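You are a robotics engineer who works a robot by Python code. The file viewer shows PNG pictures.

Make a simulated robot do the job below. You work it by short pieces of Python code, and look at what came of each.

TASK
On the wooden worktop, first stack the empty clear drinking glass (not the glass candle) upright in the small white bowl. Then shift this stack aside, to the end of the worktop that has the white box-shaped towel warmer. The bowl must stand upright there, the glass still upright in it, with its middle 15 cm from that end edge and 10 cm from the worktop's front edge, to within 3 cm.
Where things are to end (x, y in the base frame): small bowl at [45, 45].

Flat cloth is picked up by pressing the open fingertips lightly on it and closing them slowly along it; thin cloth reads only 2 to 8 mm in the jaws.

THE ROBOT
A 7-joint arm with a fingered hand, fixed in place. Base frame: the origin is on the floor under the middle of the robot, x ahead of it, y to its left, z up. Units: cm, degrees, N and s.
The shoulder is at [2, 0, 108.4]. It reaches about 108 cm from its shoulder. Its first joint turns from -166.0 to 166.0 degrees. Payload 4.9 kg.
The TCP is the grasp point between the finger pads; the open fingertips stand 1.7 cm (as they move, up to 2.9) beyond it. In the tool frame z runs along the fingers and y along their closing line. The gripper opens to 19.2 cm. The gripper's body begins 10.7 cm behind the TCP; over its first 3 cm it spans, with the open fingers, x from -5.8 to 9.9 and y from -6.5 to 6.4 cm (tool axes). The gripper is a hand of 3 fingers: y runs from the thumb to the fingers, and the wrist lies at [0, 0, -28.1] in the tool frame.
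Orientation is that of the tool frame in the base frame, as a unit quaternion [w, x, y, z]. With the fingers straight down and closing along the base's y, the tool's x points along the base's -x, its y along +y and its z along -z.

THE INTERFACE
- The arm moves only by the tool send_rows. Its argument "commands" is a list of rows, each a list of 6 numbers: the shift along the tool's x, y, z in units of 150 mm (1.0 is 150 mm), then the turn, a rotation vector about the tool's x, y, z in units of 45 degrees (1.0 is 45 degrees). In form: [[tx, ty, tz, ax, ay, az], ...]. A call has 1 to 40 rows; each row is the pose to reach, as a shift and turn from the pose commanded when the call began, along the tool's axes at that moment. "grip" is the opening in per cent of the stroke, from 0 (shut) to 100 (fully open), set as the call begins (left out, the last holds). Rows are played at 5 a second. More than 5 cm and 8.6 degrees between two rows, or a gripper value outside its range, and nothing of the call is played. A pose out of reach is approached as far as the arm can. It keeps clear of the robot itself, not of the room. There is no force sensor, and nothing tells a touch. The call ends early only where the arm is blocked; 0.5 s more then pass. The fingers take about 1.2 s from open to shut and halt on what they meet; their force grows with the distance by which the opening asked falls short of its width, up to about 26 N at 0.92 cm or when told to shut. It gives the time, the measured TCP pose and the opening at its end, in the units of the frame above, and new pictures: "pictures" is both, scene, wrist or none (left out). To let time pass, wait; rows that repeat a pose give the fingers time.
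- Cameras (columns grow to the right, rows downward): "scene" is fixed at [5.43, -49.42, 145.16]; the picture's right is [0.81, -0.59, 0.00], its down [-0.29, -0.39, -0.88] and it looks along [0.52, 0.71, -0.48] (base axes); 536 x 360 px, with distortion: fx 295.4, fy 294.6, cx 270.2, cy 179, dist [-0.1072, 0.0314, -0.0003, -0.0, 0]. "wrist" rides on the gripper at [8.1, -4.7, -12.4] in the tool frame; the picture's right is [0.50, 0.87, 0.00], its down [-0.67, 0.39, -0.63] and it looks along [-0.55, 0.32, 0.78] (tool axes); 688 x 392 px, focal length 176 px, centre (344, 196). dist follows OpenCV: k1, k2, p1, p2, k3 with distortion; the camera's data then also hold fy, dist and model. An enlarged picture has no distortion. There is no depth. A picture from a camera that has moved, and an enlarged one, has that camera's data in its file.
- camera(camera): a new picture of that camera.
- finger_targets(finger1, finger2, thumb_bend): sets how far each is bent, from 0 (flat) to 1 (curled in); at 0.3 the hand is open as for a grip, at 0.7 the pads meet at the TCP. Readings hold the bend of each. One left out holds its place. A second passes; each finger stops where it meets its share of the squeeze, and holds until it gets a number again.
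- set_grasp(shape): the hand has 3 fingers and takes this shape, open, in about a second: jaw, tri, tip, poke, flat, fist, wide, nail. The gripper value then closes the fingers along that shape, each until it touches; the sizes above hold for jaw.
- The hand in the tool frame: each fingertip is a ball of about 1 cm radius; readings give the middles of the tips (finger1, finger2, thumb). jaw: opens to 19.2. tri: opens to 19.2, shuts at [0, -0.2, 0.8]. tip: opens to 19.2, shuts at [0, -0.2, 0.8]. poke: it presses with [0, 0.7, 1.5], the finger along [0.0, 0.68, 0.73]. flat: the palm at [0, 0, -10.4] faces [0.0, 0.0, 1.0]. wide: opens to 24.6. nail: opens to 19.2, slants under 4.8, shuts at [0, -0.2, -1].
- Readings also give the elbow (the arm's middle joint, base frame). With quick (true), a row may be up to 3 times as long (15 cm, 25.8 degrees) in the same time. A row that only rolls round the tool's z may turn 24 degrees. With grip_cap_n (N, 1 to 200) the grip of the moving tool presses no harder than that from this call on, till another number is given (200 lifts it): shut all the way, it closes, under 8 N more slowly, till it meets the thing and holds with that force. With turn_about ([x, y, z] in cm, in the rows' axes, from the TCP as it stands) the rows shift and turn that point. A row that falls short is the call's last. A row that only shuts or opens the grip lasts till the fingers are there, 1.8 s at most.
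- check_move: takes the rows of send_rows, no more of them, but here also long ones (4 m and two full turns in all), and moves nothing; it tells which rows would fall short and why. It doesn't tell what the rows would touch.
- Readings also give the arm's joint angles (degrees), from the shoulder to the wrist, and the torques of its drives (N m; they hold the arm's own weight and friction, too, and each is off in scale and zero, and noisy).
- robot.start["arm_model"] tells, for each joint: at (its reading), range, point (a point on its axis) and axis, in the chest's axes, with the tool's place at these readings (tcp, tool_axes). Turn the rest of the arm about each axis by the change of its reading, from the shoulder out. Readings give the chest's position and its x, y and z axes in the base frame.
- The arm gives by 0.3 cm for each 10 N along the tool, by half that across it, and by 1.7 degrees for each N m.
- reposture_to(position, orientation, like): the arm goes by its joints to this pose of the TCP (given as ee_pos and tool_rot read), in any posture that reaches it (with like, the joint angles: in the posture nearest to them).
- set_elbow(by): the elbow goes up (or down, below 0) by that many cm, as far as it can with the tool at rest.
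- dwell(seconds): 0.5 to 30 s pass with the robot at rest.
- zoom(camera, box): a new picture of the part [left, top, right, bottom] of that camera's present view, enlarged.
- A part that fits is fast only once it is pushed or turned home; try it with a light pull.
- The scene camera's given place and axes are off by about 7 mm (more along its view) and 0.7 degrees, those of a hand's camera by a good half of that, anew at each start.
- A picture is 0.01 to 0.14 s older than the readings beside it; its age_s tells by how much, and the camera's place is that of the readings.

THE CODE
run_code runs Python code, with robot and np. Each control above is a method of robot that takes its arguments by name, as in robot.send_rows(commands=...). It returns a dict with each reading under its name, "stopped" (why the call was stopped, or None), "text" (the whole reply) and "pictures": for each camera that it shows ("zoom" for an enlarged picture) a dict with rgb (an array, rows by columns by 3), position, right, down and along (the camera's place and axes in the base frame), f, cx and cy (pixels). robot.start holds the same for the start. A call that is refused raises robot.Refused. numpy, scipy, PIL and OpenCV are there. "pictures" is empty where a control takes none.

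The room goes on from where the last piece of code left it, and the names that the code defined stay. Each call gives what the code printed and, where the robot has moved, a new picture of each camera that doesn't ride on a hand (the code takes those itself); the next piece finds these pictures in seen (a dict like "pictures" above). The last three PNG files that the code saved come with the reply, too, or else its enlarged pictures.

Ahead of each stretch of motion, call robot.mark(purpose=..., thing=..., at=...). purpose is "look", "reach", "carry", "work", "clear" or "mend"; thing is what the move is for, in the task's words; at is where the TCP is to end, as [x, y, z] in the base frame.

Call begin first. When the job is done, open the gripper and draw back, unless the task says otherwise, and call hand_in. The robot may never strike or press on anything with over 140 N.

Request:
begin()

```text
The code runs in /workdir/runs/start0.
time_s: 0.0
ee_pos: [48.9, 1.4, 113.64]
tool_rot: [0.001, 0.0, 1.0, 0.0]
finger_gap: 19.2
shape: jaw
bend: [0.3, 0.3, 0.3]
fingertips: [[9.1, 5.32, 0.82], [-9.04, 5.29, 0.83], [-0.05, -10.58, 0.82]]
joint angles: [-10.0, -4.2, 9.2, 93.4, 0.0, 81.6, -80.0]
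joint torques: [-0.55, -13.82, -22.08, -10.94, -0.86, -0.04, 0.0]
elbow: [6.1, 0.82, 144.25]
chest position: [0.03, 0.17, 108.3]
chest axes: [[1.0, 0.0, 0.0], [0.0, 1.0, 0.0], [0.0, 0.0, 1.0]]
at 0 s; pictures: scene
```

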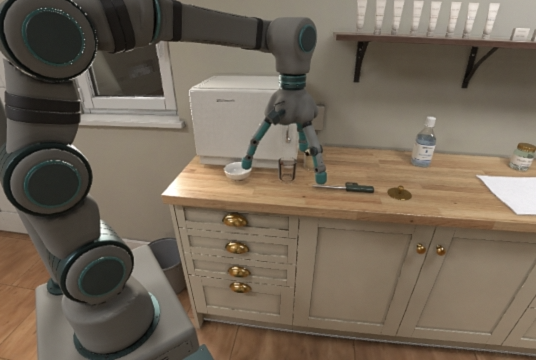

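```python
import json
print({k:(v if k!='pictures' else None) for k,v in robot.start.items()})
from PIL import Image
def save(p,name,scale=1):
    im=Image.fromarray(p['rgb'].astype(np.uint8))
    if scale!=1: im=im.resize((int(im.width*scale),int(im.height*scale)),Image.LANCZOS)
    im.save(name)
r=robot.camera(camera='wrist'); w0=r['pictures']['wrist']; print({k:v for k,v in w0.items() if k!='rgb'})
r=robot.camera(camera='scene'); s0=r['pictures']['scene']; print({k:v for k,v in s0.items() if k!='rgb'})
save(w0,'w0.png',2); save(s0,'s0.png',2.5)
r=robot.zoom(camera='scene',box=[200,120,340,214]); z0=r['pictures']['zoom']; print({k:v for k,v in z0.items() if k!='rgb'},z0['rgb'].shape)
save(z0,'z0.png',2)
```

```text
{'stopped': None, 'text': 'time_s: 0.0\nee_pos: [48.9, 1.4, 113.64]\ntool_rot: [0.001, 0.0, 1.0, 0.0]\nfinger_gap: 19.2\nshape: jaw\nbend: [0.3, 0.3, 0.3]\nfingertips: [[9.1, 5.32, 0.82], [-9.04, 5.29, 0.83], [-0.05, -10.58, 0.82]]\njoint angles: [-10.0, -4.2, 9.2, 93.4, 0.0, 81.6, -80.0]\njoint torques: [-0.55, -13.82, -22.08, -10.94, -0.86, -0.04, 0.0]\nelbow: [6.1, 0.82, 144.25]\nchest position: [0.03, 0.17, 108.3]\nchest axes: [[1.0, 0.0, 0.0], [0.0, 1.0, 0.0], [0.0, 0.0, 1.0]]', 'time_s': 0.0, 'ee_pos': [48.9, 1.4, 113.64], 'tool_rot': [0.001, 0.0, 1.0, 0.0], 'finger_gap': 19.2, 'shape': 'jaw', 'bend': [0.3, 0.3, 0.3], 'fingertips': [[9.1, 5.32, 0.82], [-9.04, 5.29, 0.83], [-0.05, -10.58, 0.82]], 'joint angles': [-10.0, -4.2, 9.2, 93.4, 0.0, 81.6, -80.0], 'joint torques': [-0.55, -13.82, -22.08, -10.94, -0.86, -0.04, 0.0], 'elbow': [6.1, 0.82, 144.25], 'chest position': [0.03, 0.17, 108.3], 'chest axes': [[1.0, 0.0, 0.0], [0.0, 1.0, 0.0], [0.0, 0.0, 1.0]], 'pictures': None, 'arm_model': {'at': [-10.02, -4.16, 9.15, 93.45, -0.01, 81.56, -79.98], 'range':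 [[-164.0, 164.0], [-84.0, 118.0], [-26.0, 95.0], [2.0, 147.0], [-164.0, 164.0], [-115.0, 115.0], [-172.0, 172.0]], 'point': [[2.0, 0.0, -17.32], [1.99, 0.0, 0.02], [0.7, -0.23, 18.06], [6.14, 0.73, 35.74], [19.84, 3.15, 37.68], [48.93, 1.36, 33.48], [48.93, 1.36, 26.48]], 'axis': [[0.0, 0.0, -1.0], [-0.174, 0.9847, 0.0], [-0.174, 0.9847, 0.0], [-0.174, 0.9847, 0.0], [0.9741, 0.1722, -0.1467], [-0.174, 0.9847, -0.0001], [0.0001, -0.0001, -1.0]], 'slides': [False, False, False, False, False, False, False], 'tcp': [48.93, 1.36, 5.36], 'tool_axes': [[-1.0, 0.0, -0.0001], [0.0, 1.0, -0.0001], [0.0001, -0.0001, -1.0]]}}
{'position': array([ 40.94,  -3.21, 126.1 ]), 'right': array([-4.994e-01,  8.663e-01, -8.000e-04]), 'down': array([0.6718, 0.388 , 0.631 ]), 'along': array([ 0.547 ,  0.3146, -0.7758]), 'f': 175.8, 'cx': 344.0, 'cy': 196.0, 'age_s': 0.035}
{'position': array([  5.43, -49.42, 145.16]), 'right': array([ 0.8059, -0.592 ,  0.    ]), 'down': array([-0.2864, -0.3898, -0.8752]), 'along': array([ 0.5182,  0.7054, -0.4837]), 'f': 295.4, 'cx': 270.2, 'cy': 179.0, 'fy': 294.6, 'dist': array([-0.1072,  0.0314, -0.0003, -0.    ,  0.    ]), 'model': 'radial', 'age_s': 0.036}
{'position': array([  5.43, -49.42, 145.16]), 'right': array([ 0.8059, -0.592 ,  0.    ]), 'down': array([-0.2864, -0.3898, -0.8752]), 'along': array([ 0.5182,  0.7054, -0.4837]), 'f': 1109.4, 'cx': 268.8, 'cy': 224.3, 'age_s': 0.036} (357, 536, 3)
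at 0 s; pictures: w0.png, s0.png, z0.png
```

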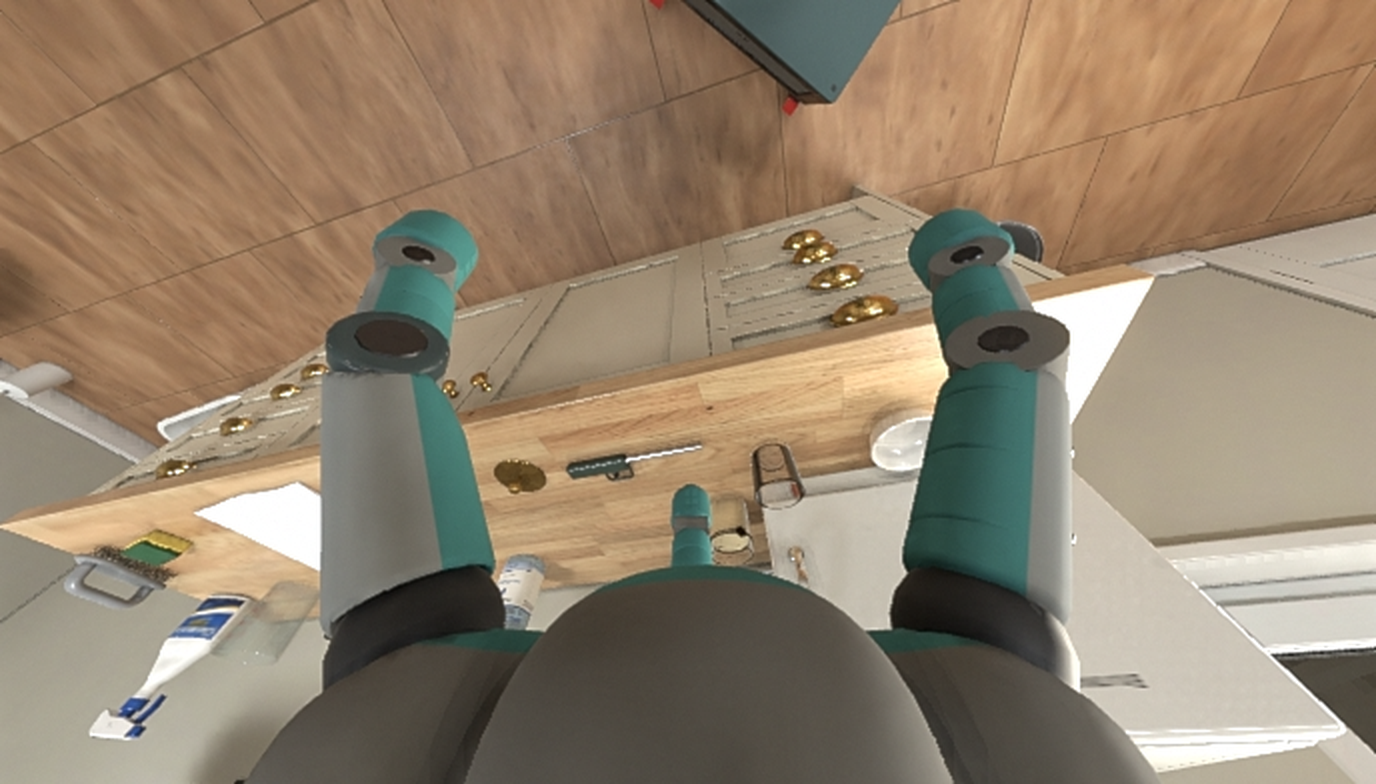

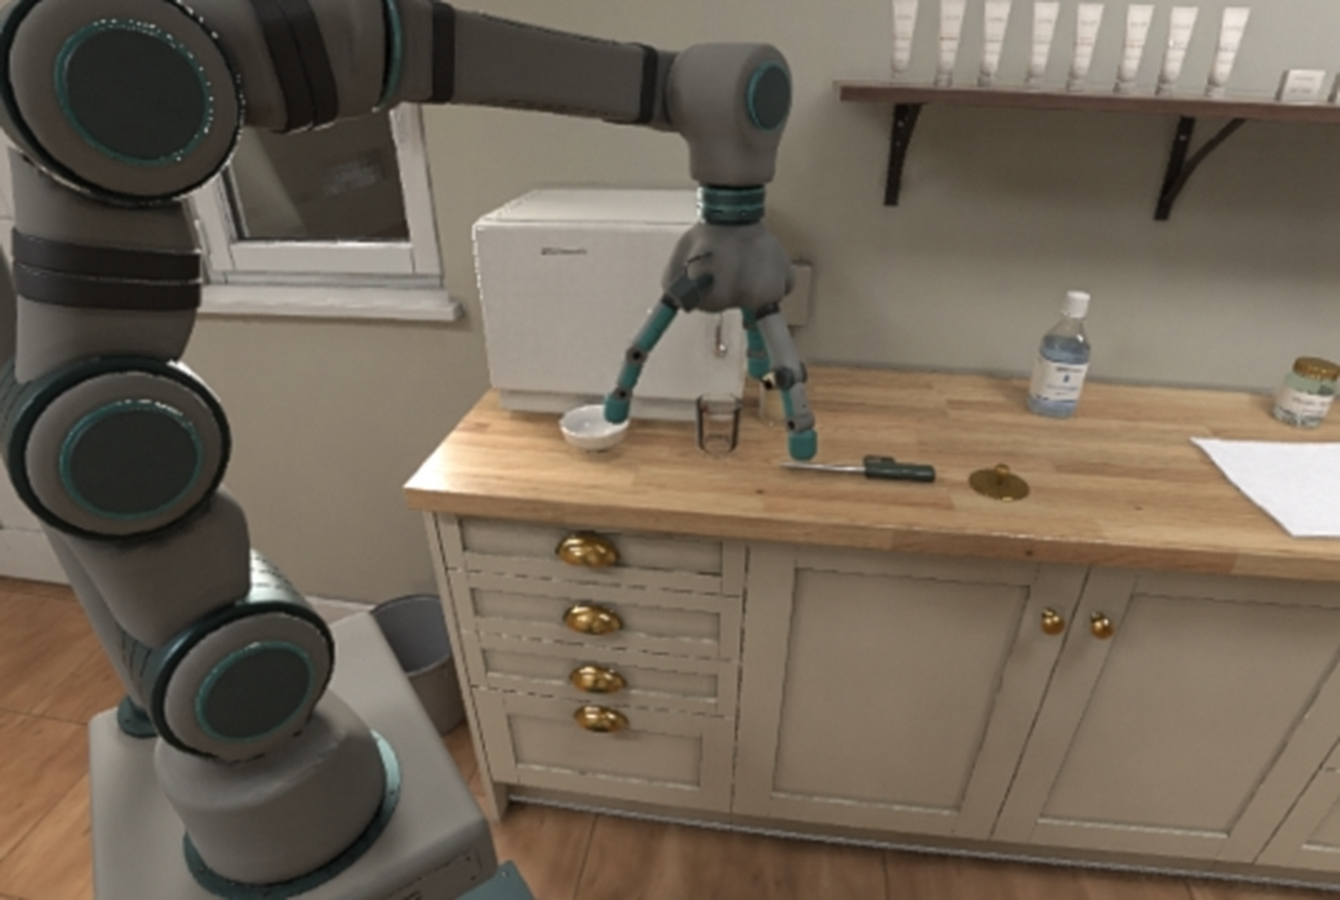

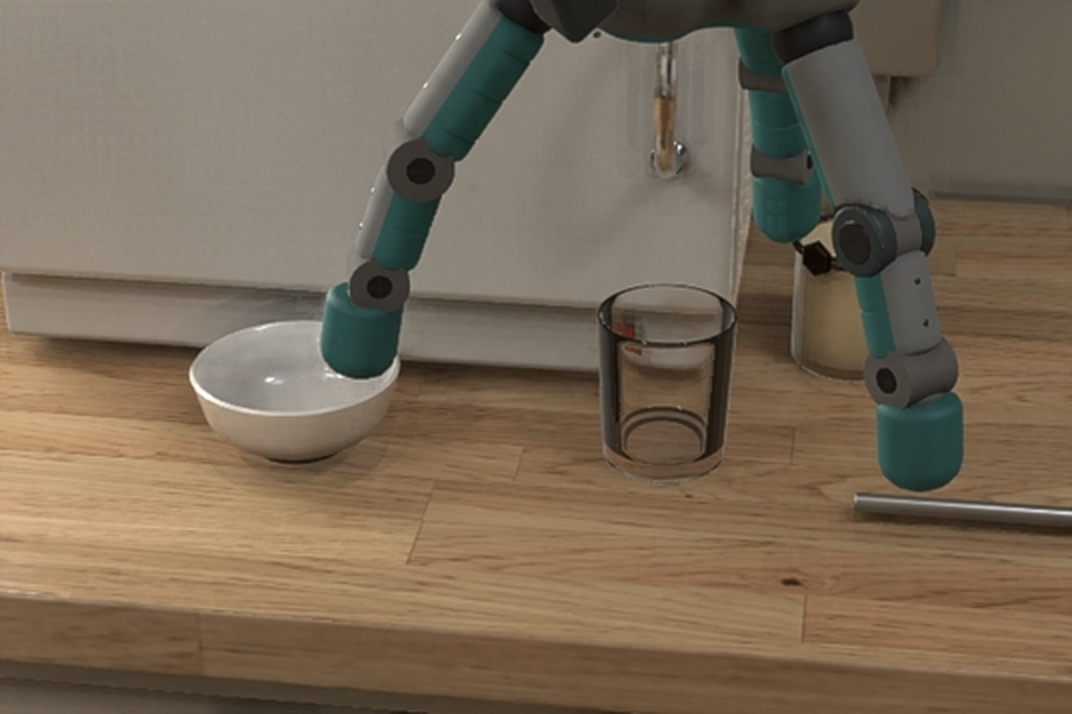

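```python
def Z(cam,box,name,scale=2):
    p=robot.zoom(camera=cam,box=box)['pictures']['zoom']; save(p,name,scale); print(name,p['rgb'].shape,p['f'],p['cx'],p['cy']); return p
zw1=Z('wrist',[350,190,480,290],'zw1.png')
zw2=Z('wrist',[490,100,620,240],'zw2.png')
zs1=Z('scene',[150,140,260,214],'zs1.png')
```

```text
zw1.png (392, 688, 3) 689.1 65.7 23.5
zw2.png (392, 688, 3) 492.2 -246.8 268.8
zs1.png (357, 536, 3) 1394.3 581.3 188.1
at 0 s; pictures: zw1.png, zw2.png, zs1.png
```

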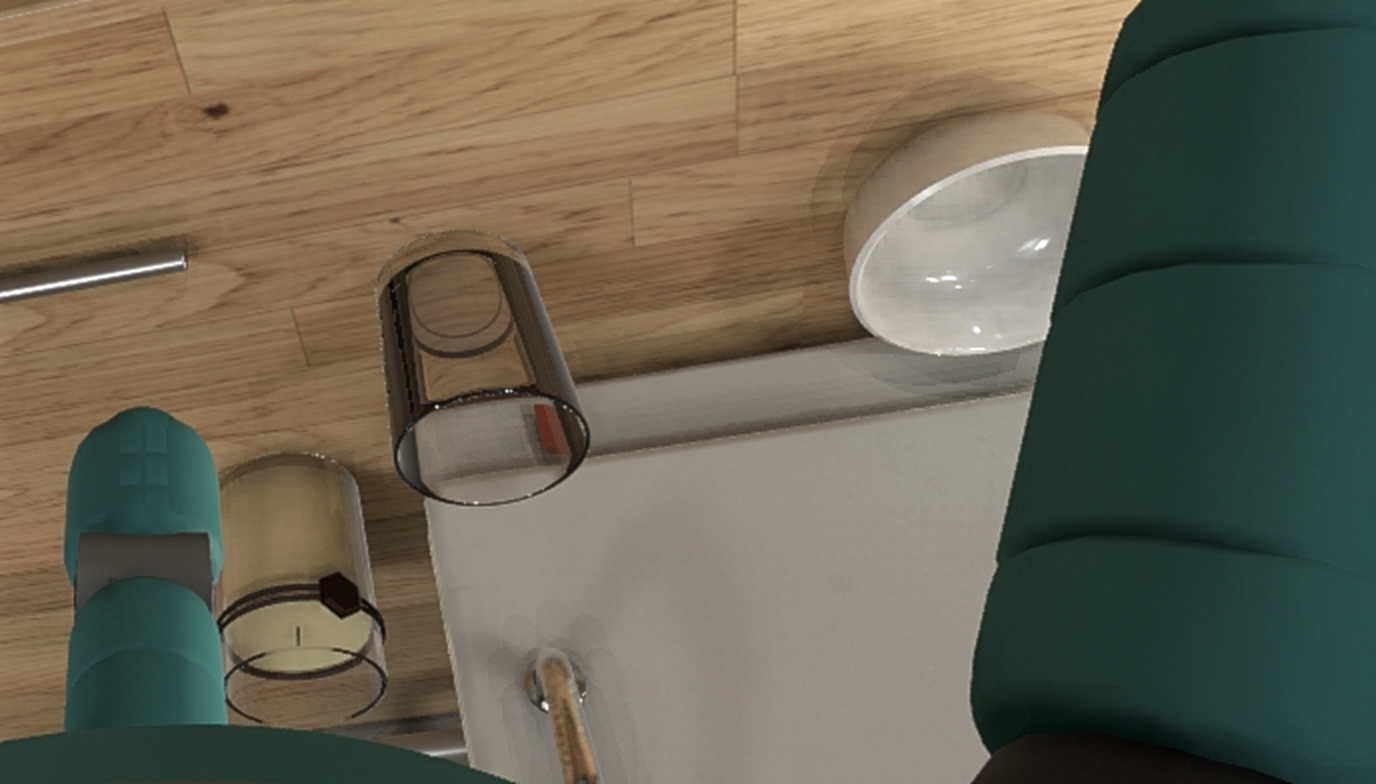

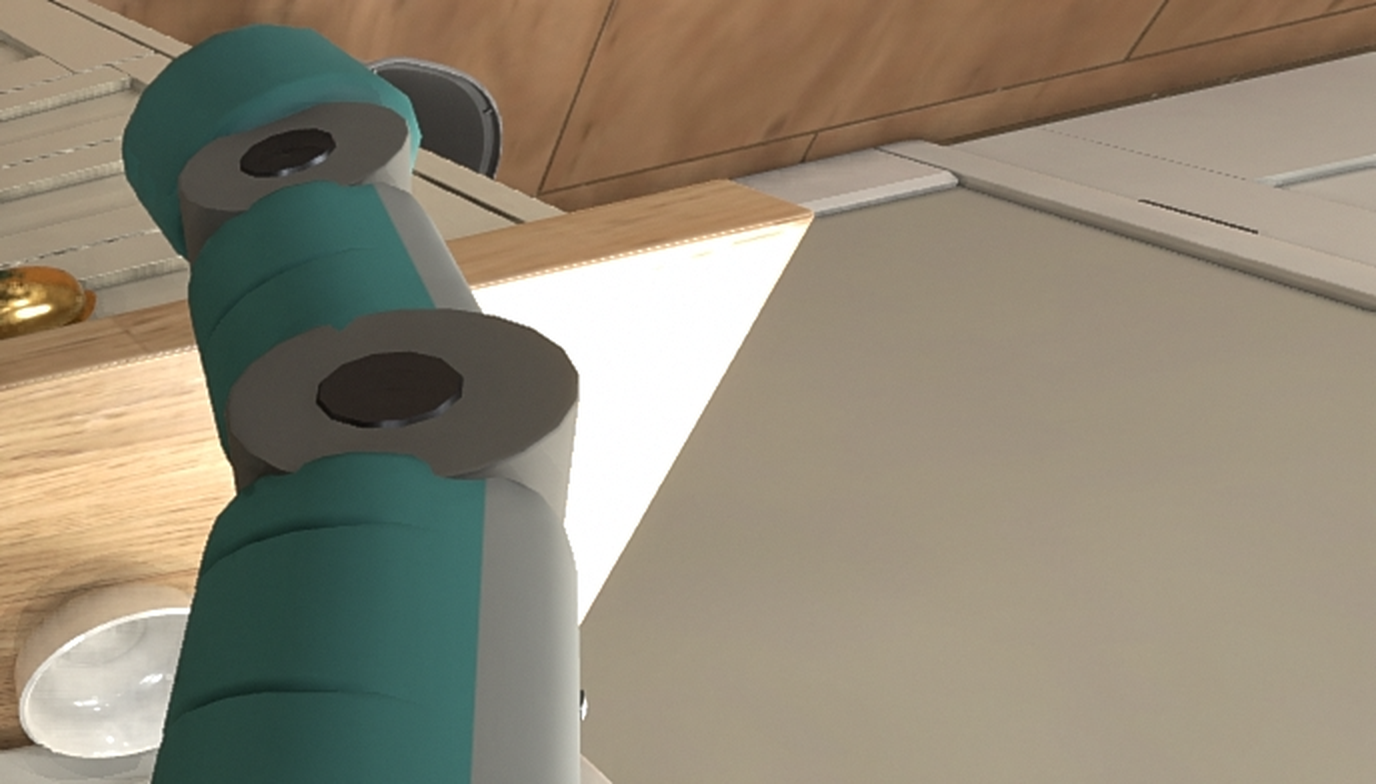

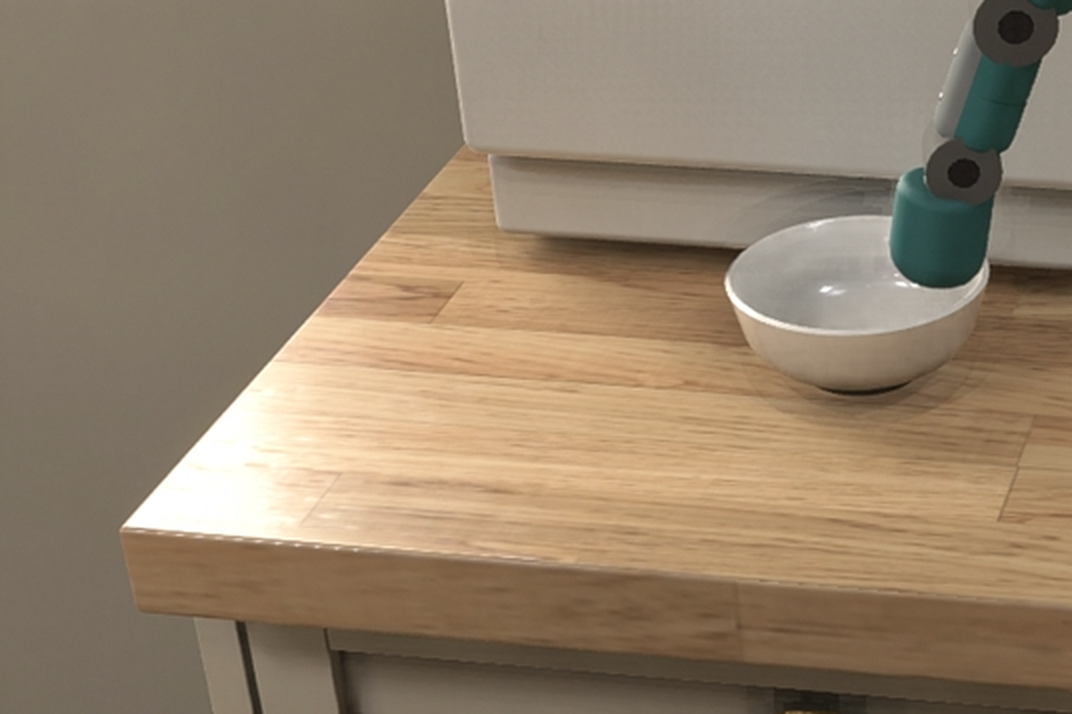

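```python
def ray(p,u,v,s=2):
    u=(u+0.5)/s-0.5 if False else u/s; v=v/s
    x=(u-p['cx'])/p['f']; y=(v-p['cy'])/p.get('fy',p['f'])
    if 'dist' in p:
        import cv2
        K=np.array([[p['f'],0,p['cx']],[0,p.get('fy',p['f']),p['cy']],[0,0,1]])
        x,y=cv2.undistortPoints(np.array([[[u,v]]],float),K,np.array(p['dist'],float))[0,0]
    d=np.array(p['along'])+x*np.array(p['right'])+y*np.array(p['down']); return np.array(p['position'],float),d/np.linalg.norm(d)
def tri(*rs):
    A=np.zeros((3,3));b=np.zeros(3)
    for o,d in rs:
        M=np.eye(3)-np.outer(d,d);A+=M;b+=M@o
    X=np.linalg.solve(A,b); return X,[round(float(np.linalg.norm(np.cross(X-o,d))),2) for o,d in rs]
def onz(r,z):
    o,d=r; return o+d*(z-o[2])/d[2]
def proj(p,X,s=2):
    X=np.atleast_2d(X)-np.array(p['position']); z=X@np.array(p['along'])
    x=X@np.array(p['right'])/z; y=X@np.array(p['down'])/z
    if 'dist' in p:
        k1,k2=p['dist'][:2]; r2=x*x+y*y; k=1+k1*r2+k2*r2*r2; x=x*k;y=y*k
    return np.c_[(x*p['f']+p['cx'])*s,(y*p.get('fy',p['f'])+p['cy'])*s]
np.set_printoptions(precision=2,suppress=True)
print('corner',tri(ray(zs1,121,529),ray(zw2,813,214)))
print('cornerB',tri(ray(zs1,139,610),ray(zw2,728,180)))
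print('knot',tri(ray(z0,792,581),ray(zw1,216,110)))
print('lighter',tri(ray(z0,856,503),ray(zw1,186,261)))
print('glassrim',tri(ray(z0,667,315),ray(zw1,492,447)))
print('joint1',tri(ray(z0,523,448),ray(zw1,634,246)))
print('joint1b',tri(ray(z0,517,482),ray(zw1,631,179)))
print('joint2',tri(ray(z0,434,480),ray(zw1,737,153)))
print('joint3',tri(ray(z0,805,596),ray(zw1,190,92)))
print('handle',tri(ray(z0,669,157),ray(zw1,555,682)))
print('tag',tri(ray(z0,818,260),ray(zw1,339,595)))
```

```text
corner (array([27.54, 50.02, 86.83]), [0.07, 0.07])
cornerB (array([27.5 , 49.86, 83.18]), [0.14, 0.14])
knot (array([69.28, 16.72, 87.46]), [0.04, 0.04])
lighter (array([76.55, 19.87, 87.86]), [0.01, 0.01])
glassrim (array([72.41, 30.44, 95.59]), [0.01, 0.01])
joint1 (array([67.46, 36.29, 86.72]), [0.04, 0.04])
joint1b (array([64.37, 32.83, 87.26]), [0.12, 0.12])
joint2 (array([61.27, 35.75, 87.05]), [0.05, 0.05])
joint3 (array([69.05, 15.47, 87.34]), [0.0, 0.0])
handle (array([ 73.81,  32.31, 103.4 ]), [0.01, 0.01])
tag (array([85.45, 32.95, 94.4 ]), [0.06, 0.06])
at 0 s; pictures: none, as the robot has not moved
```

```python
H=87.0
for n,p,pts in [('front s',zs1,[(121,529),(560,562),(1060,602)]),('front s2',z0,[(5,594),(500,632),(1060,678)]),('end s',zs1,[(121,529),(320,307),(465,146)]),('end w',zw2,[(813,214),(583,622)]),('front w',zw2,[(813,214),(470,290),(5,386)]),
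  ('warmer bottom s',zs1,[(499,229),(740,248),(1065,268)]),('warmer b',z0,[(10,333),(595,371)]),('warmer b w',zw1,[(580,383),(860,338)])]:
    print(n,[onz(ray(p,*q),H)[:2] for q in pts])
from scipy.optimize import least_squares
def fitcirc(obs,x0):
    def res(x):
        out=[]
        for p,pts in obs:
            for q in pts:
                X=onz(ray(p,*q),x[2]); out.append(np.hypot(X[0]-x[0],X[1]-x[1])-x[3])
        return out
    s=least_squares(res,x0); return s.x,np.round(s.fun,2)
print('glass rim',fitcirc([(z0,[(598,314),(738,317),(667,283),(667,346),(620,292),(715,292),(620,338),(715,340)]),(zw1,[(393,455),(590,438),(480,505),(505,390),(420,410),(560,480),(430,495),(570,407)])],[72,30,95,3.5]))
print('bowl rim',fitcirc([(zs1,[(725,283),(860,216),(850,335),(780,231),(770,322),(940,320),(988,272)]),(zw1,[(850,290),(880,225),(960,170),(1060,147),(880,338),(950,355),(1030,346)])],[58,42,91,5.5]))
print('glass bottom s',[onz(ray(z0,*q),H) for q in [(662,484),(604,455),(722,457)]])
print('glass bottom w',[onz(ray(zw1,*q),H) for q in [(460,229),(377,290),(522,255)]])
print('bowl foot', onz(ray(zs1,860,394),H))
```

```text
front s [array([27.47, 49.6 ]), array([40.3 , 37.21]), array([54.23, 23.53])]
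front s2 [array([38.32, 38.94]), array([55.73, 22.04]), array([74.14,  3.83])]
end s [array([27.47, 49.6 ]), array([40.91, 63.12]), array([53.52, 75.77])]
end w [array([27.57, 49.9 ]), array([44.1 , 66.88])]
front w [array([27.57, 49.9 ]), array([36.31, 41.31]), array([49.47, 27.84])]
warmer bottom s [array([50.83, 65.82]), array([59.1 , 57.21]), array([70.23, 46.44])]
warmer b [array([50.76, 65.61]), array([75.91, 40.91])]
warmer b w [array([75.39, 40.22]), array([66.77, 48.75])]
glass rim (array([72.5 , 30.42, 95.62,  3.68]), array([-0.02, -0.09,  0.19,  0.05, -0.03,  0.09,  0.15,  0.07, -0.08,
       -0.02,  0.03, -0.12,  0.1 , -0.06, -0.15, -0.11]))
bowl rim (array([57.89, 43.97, 91.45,  5.64]), array([-0.02, -0.02,  0.  , -0.06, -0.12,  0.13, -0.08, -0.08, -0.  ,
        0.1 ,  0.03, -0.06, -0.  ,  0.21]))
glass bottom s [array([70.74, 28.41, 87.  ]), array([70.2, 32.7, 87. ]), array([75.18, 28.77, 87.  ])]
glass bottom w [array([70.1, 29.1, 87. ]), array([74.85, 28.4 , 87.  ]), array([70.05, 32.32, 87.  ])]
bowl foot [56.41 41.77 87.  ]
at 0 s; pictures: none, as the robot has not moved
```

```python
C=np.array([27.5,49.8,0]); a=np.radians(-44.6); U=np.array([np.cos(a),np.sin(a),0]); V=np.array([-np.sin(a),np.cos(a),0]); ZZ=np.array([0,0,1.])
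def uv(X): X=np.asarray(X,float); d=np.r_[X[:2],0]-C; return np.array([d@U,d@V,X[2] if len(X)>2 else 0])
def xyz(u,v,z): return C+u*U+v*V+z*ZZ
def onv(r,v):
    o,d=r; return o+d*(v-(o-C)@V)/(d@V)
zs2=Z('scene',[180,66,330,166],'zs2.png')
zw3=Z('wrist',[365,235,445,305],'zw3.png')
zw4=Z('wrist',[500,220,688,392],'zw4.png')
for v in (24,25,26,27):
    print(v,'doorBL s',uv(onv(ray(zs1,467,148),v)),'doorbottom s',uv(onv(ray(z0,590,309),v)),'w',uv(onv(ray(zw1,600,456),v)),'TL s',uv(onv(ray(s0,477,228,2.5),v)),'w',uv(onv(ray(w0,1340,732),v)),'ring',uv(onv(ray(z0,669,157),v)),uv(onv(ray(zw1,555,682),v)))
print(uv([72.5,30.4,95.6]),uv([57.9,44,91.5]),uv([45,45,87]))
```

```text
zs2.png (357, 536, 3) 1023.3 322.5 402.5
zw3.png (392, 688, 3) 984.4 2.4 -218.4
zw4.png (392, 688, 3) 400.6 -96.0 -54.7
24 doorBL s [ 5.95 24.   92.95] doorbottom s [40.81 24.   92.68] w [41.22 24.   92.64] TL s [  6.58  24.   120.4 ] w [  6.1   24.   121.31] ring [ 44.92  24.   101.85] [ 45.13  24.   101.56]
25 doorBL s [ 5.51 25.   92.47] doorbottom s [40.69 25.   92.21] w [41.11 25.   92.  ] TL s [  6.14  25.   120.17] w [  5.32  25.   121.22] ring [ 44.84  25.   101.46] [ 45.1   25.   101.09]
26 doorBL s [ 5.08 26.   92.  ] doorbottom s [40.57 26.   91.73] w [41.01 26.   91.36] TL s [  5.71  26.   119.95] w [  4.54  26.   121.13] ring [ 44.76  26.   101.06] [ 45.07  26.   100.62]
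27 doorBL s [ 4.64 27.   91.52] doorbottom s [40.45 27.   91.25] w [40.9  27.   90.72] TL s [  5.28  27.   119.72] w [  3.77  27.   121.04] ring [ 44.67  27.   100.67] [ 45.04  27.   100.15]
[45.66 17.78 95.6 ] [25.72 17.22 91.5 ] [15.83  8.87 87.  ]
at 0 s; pictures: zs2.png, zw3.png, zw4.png
```

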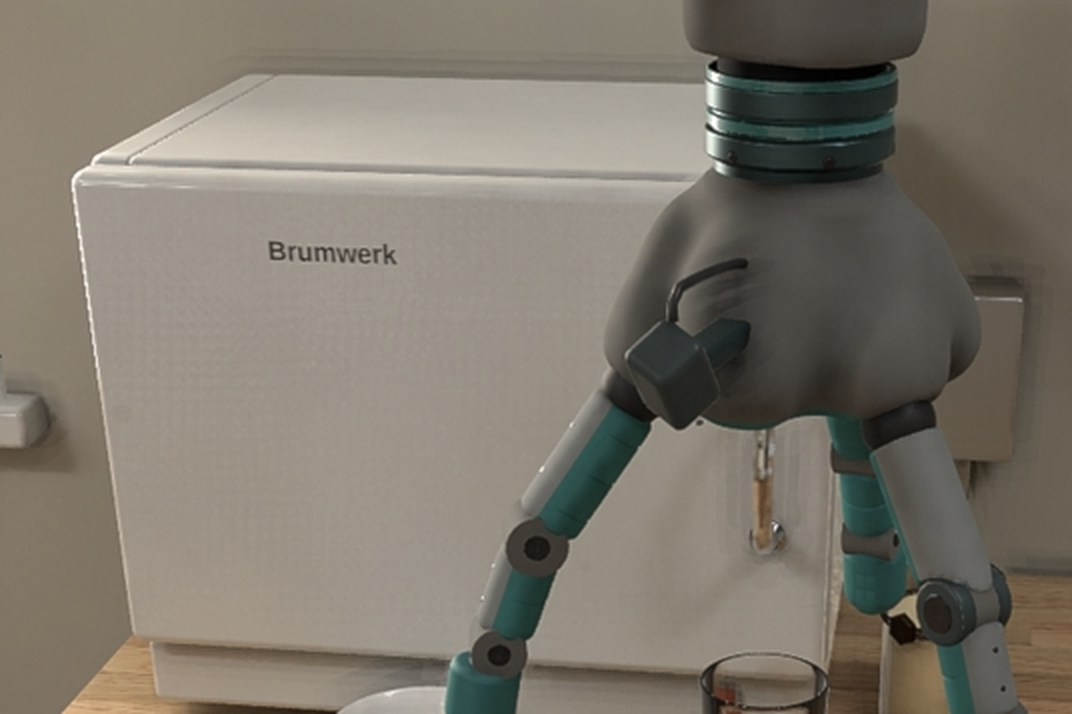

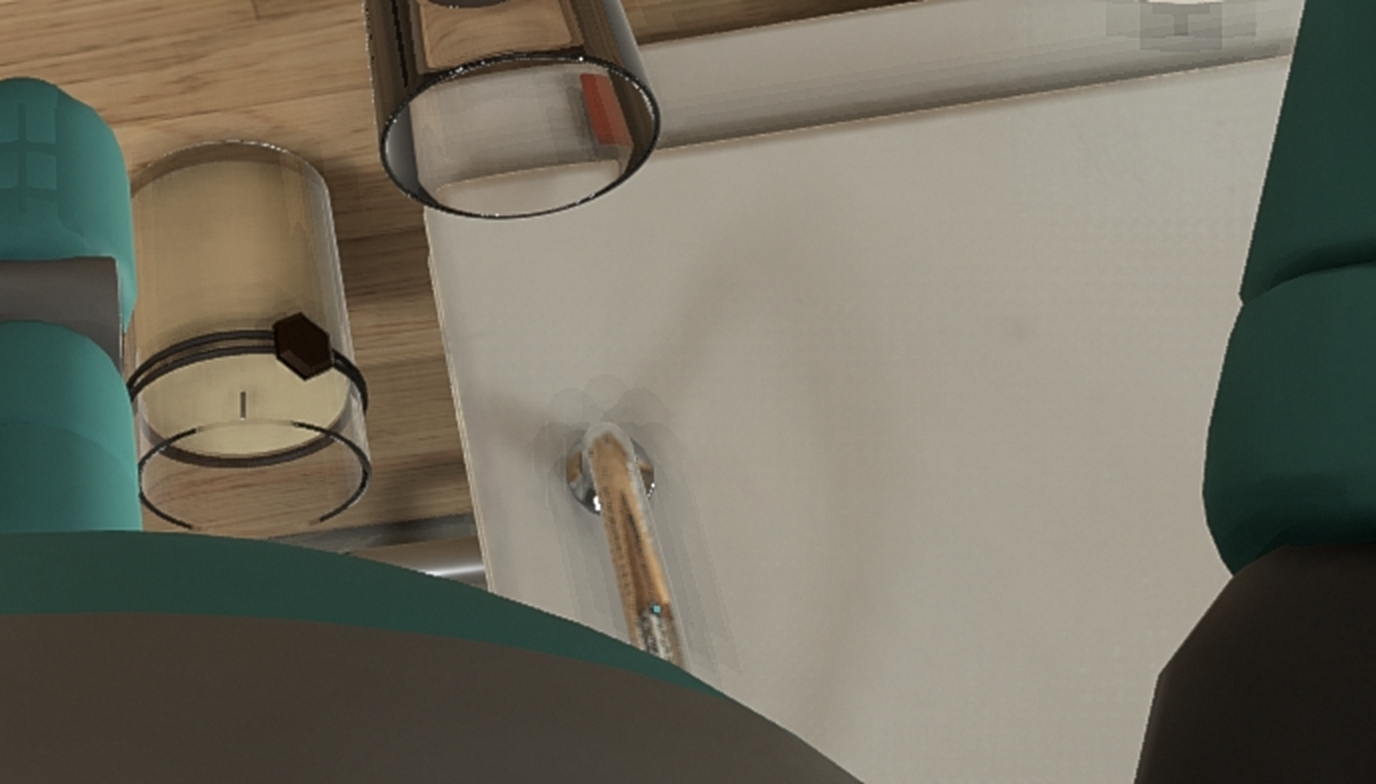

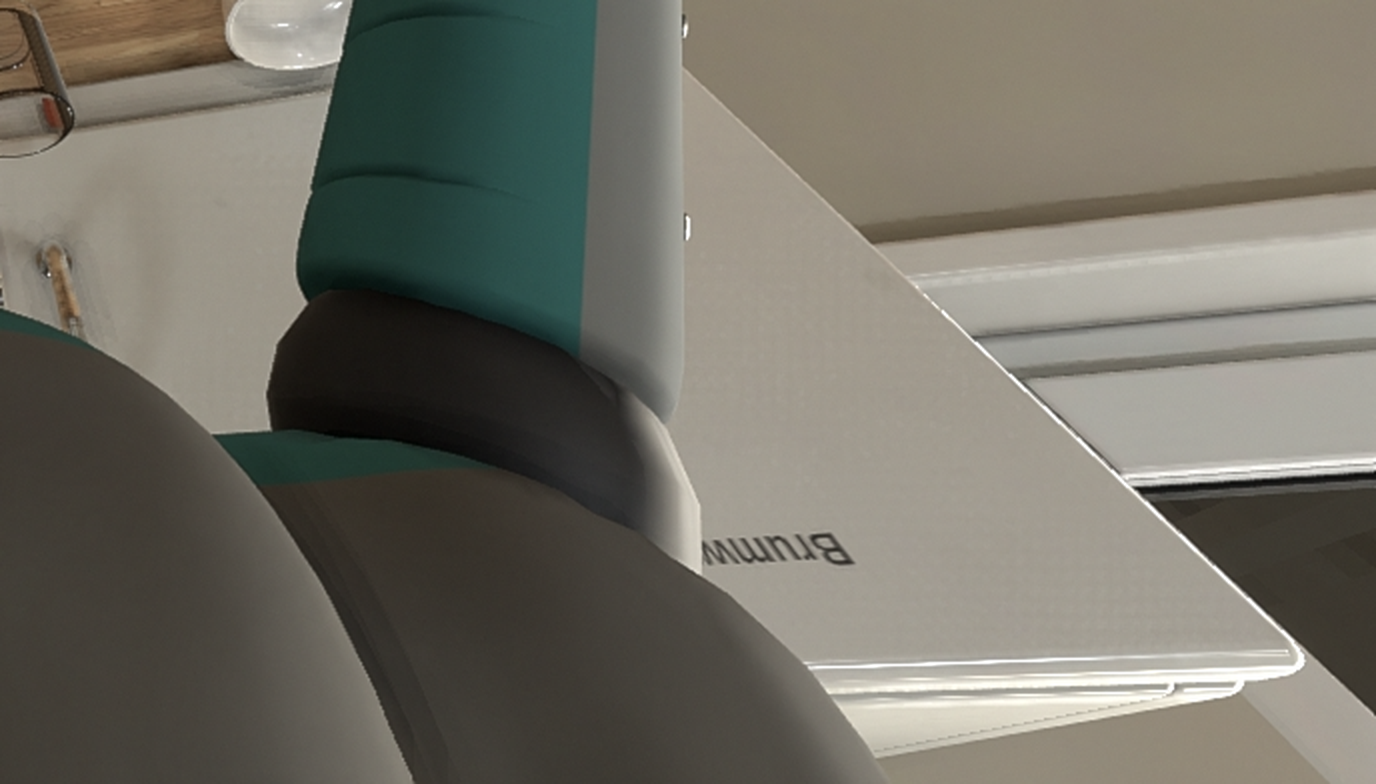

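```python
from scipy.spatial.transform import Rotation as Rot, Slerp
print('B',[uv(tri(ray(zs2,270,241),ray(zw4,852,563))[0])], 'TL',uv(tri(ray(zs2,76,178),ray(zw4,1300,660))[0]))
def q2R(q): return Rot.from_quat([q[1],q[2],q[3],q[0]])
def Rtilt(t,yaw=0):
    t=np.radians(t); z=np.sin(t)*V-np.cos(t)*ZZ; y=np.cos(t)*V+np.sin(t)*ZZ; x=np.cross(y,z)
    return Rot.from_matrix(np.c_[x,y,z])*Rot.from_euler('z',yaw,degrees=True)
cmd={'p':np.array(robot.start['ee_pos'],float),'R':q2R(robot.start['tool_rot'])}
def torows(poses):
    p0,R0=cmd['p'],cmd['R']
    return [list(map(float,np.r_[R0.inv().apply(p-p0)/15,(R0.inv()*R).as_rotvec(degrees=True)/45])) for p,R in poses]
def path(pts,R1,n,ease=True):
    # Bezier curve from the commanded pose through control points pts, slerp in orientation
    P=[cmd['p']]+[np.asarray(p,float) for p in pts]
    def bez(t):
        Q=list(P)
        while len(Q)>1: Q=[(1-t)*a+t*b for a,b in zip(Q[:-1],Q[1:])]
        return Q[0]
    sl=Slerp([0,1],Rot.concatenate([cmd['R'],R1]))
    out=[]
    for i in range(1,n+1):
        t=i/n; s=(1-np.cos(np.pi*t))/2 if ease else t
        out.append((bez(s),sl(min(s,1))))
    return out
def show(r):
    print({k:r[k] for k in ['stopped','time_s','ee_pos','tool_rot','finger_gap','bend','fingertips','joint angles','joint torques'] if k in r}); print('uv',uv(r['ee_pos']))
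def go(poses,**kw):
    r=robot.send_rows(commands=torows(poses),**kw)
    if r['stopped'] is None: cmd['p'],cmd['R']=poses[-1]
    else: print(r['text'])
    show(r); return r
pre=xyz(45.7,10.5,101.5)
ps=path([pre],Rtilt(20),14)
print(robot.check_move(commands=torows(ps+[(xyz(45.7,17.8,94.5),Rtilt(20)),(xyz(25.7,17.2,101),Rtilt(20)),(xyz(25.7,17.2,91),Rtilt(10)),(xyz(15,10,91),Rtilt(10))]))['text'])
robot.mark(purpose='reach',thing='empty clear drinking glass',at=list(map(float,pre)))
r=go(ps,grip=62,pictures='both')
w1=r['pictures']['wrist']; s1=r['pictures']['scene']; save(w1,'w1.png',2)
zs3=Z('scene',[220,100,340,200],'zs3.png')
```

```text
B [array([ 17.47,  22.38, 118.13])] TL [  6.7   22.72 121.17]
every row is in reach
fingertips at the last pose, as now bent (base frame): [[42.5, 56.6, 91.2], [55.4, 43.8, 91.2], [38.0, 39.0, 88.5]]
{'stopped': None, 'time_s': 3.2, 'ee_pos': [67.39, 25.32, 101.44], 'tool_rot': [0.065, 0.374, 0.911, 0.16], 'finger_gap': 11.84, 'bend': [0.45, 0.45, 0.45], 'fingertips': [[6.01, 3.44, 0.67], [-6.02, 3.37, 0.82], [-0.01, -6.96, 0.73]], 'joint angles': [-23.7, 21.7, 12.4, 73.5, 8.9, 54.2, -25.7], 'joint torques': [-0.59, -23.22, -28.08, -11.47, -0.62, -0.47, -0.1]}
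uv [ 45.59  10.58 101.44]
zs3.png (357, 536, 3) 1039.6 232.7 282.5
at 3 s; pictures: scene, w1.png, zs3.png
```

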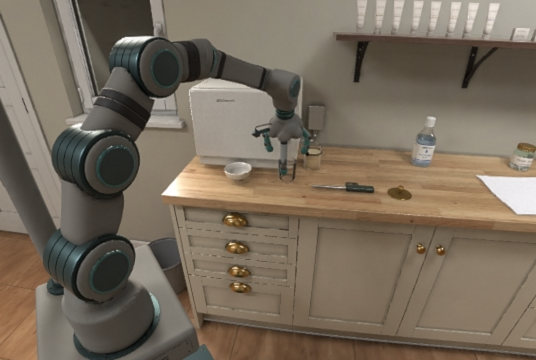

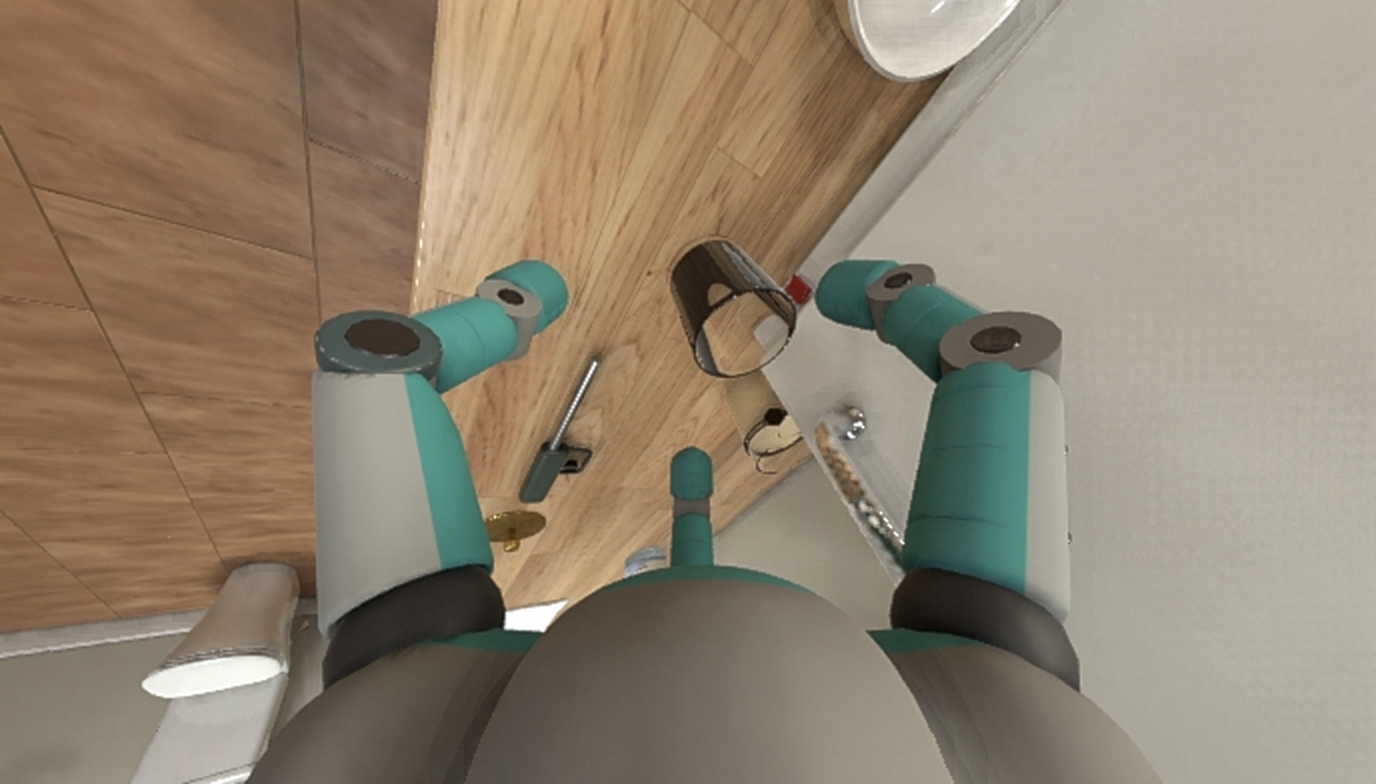

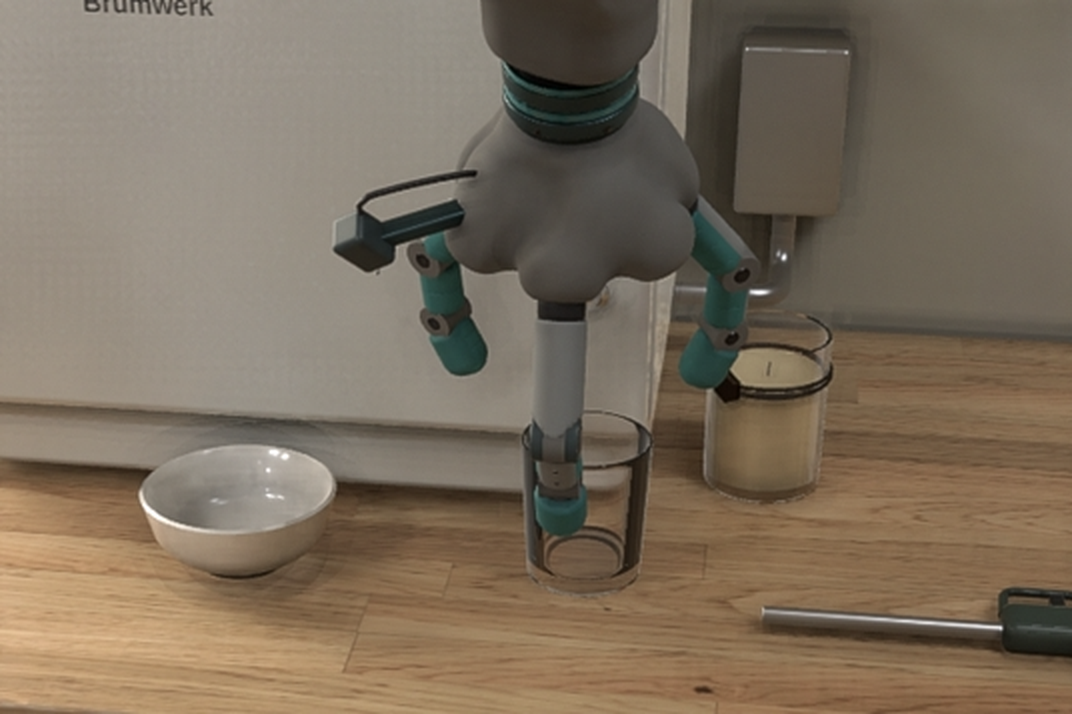

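```python
zw5=Z('wrist',[290,105,470,207],'zw5.png')
zw6=Z('wrist',[350,185,510,300],'zw6.png')
zw7=Z('wrist',[340,0,540,114],'zw7.png')
```

```text
zw5.png (392, 688, 3) 671.9 206.4 348.9
zw6.png (392, 688, 3) 599.2 50.9 37.5
zw7.png (392, 688, 3) 604.4 13.9 674.0
at 3 s; pictures: zw5.png, zw6.png, zw7.png
```

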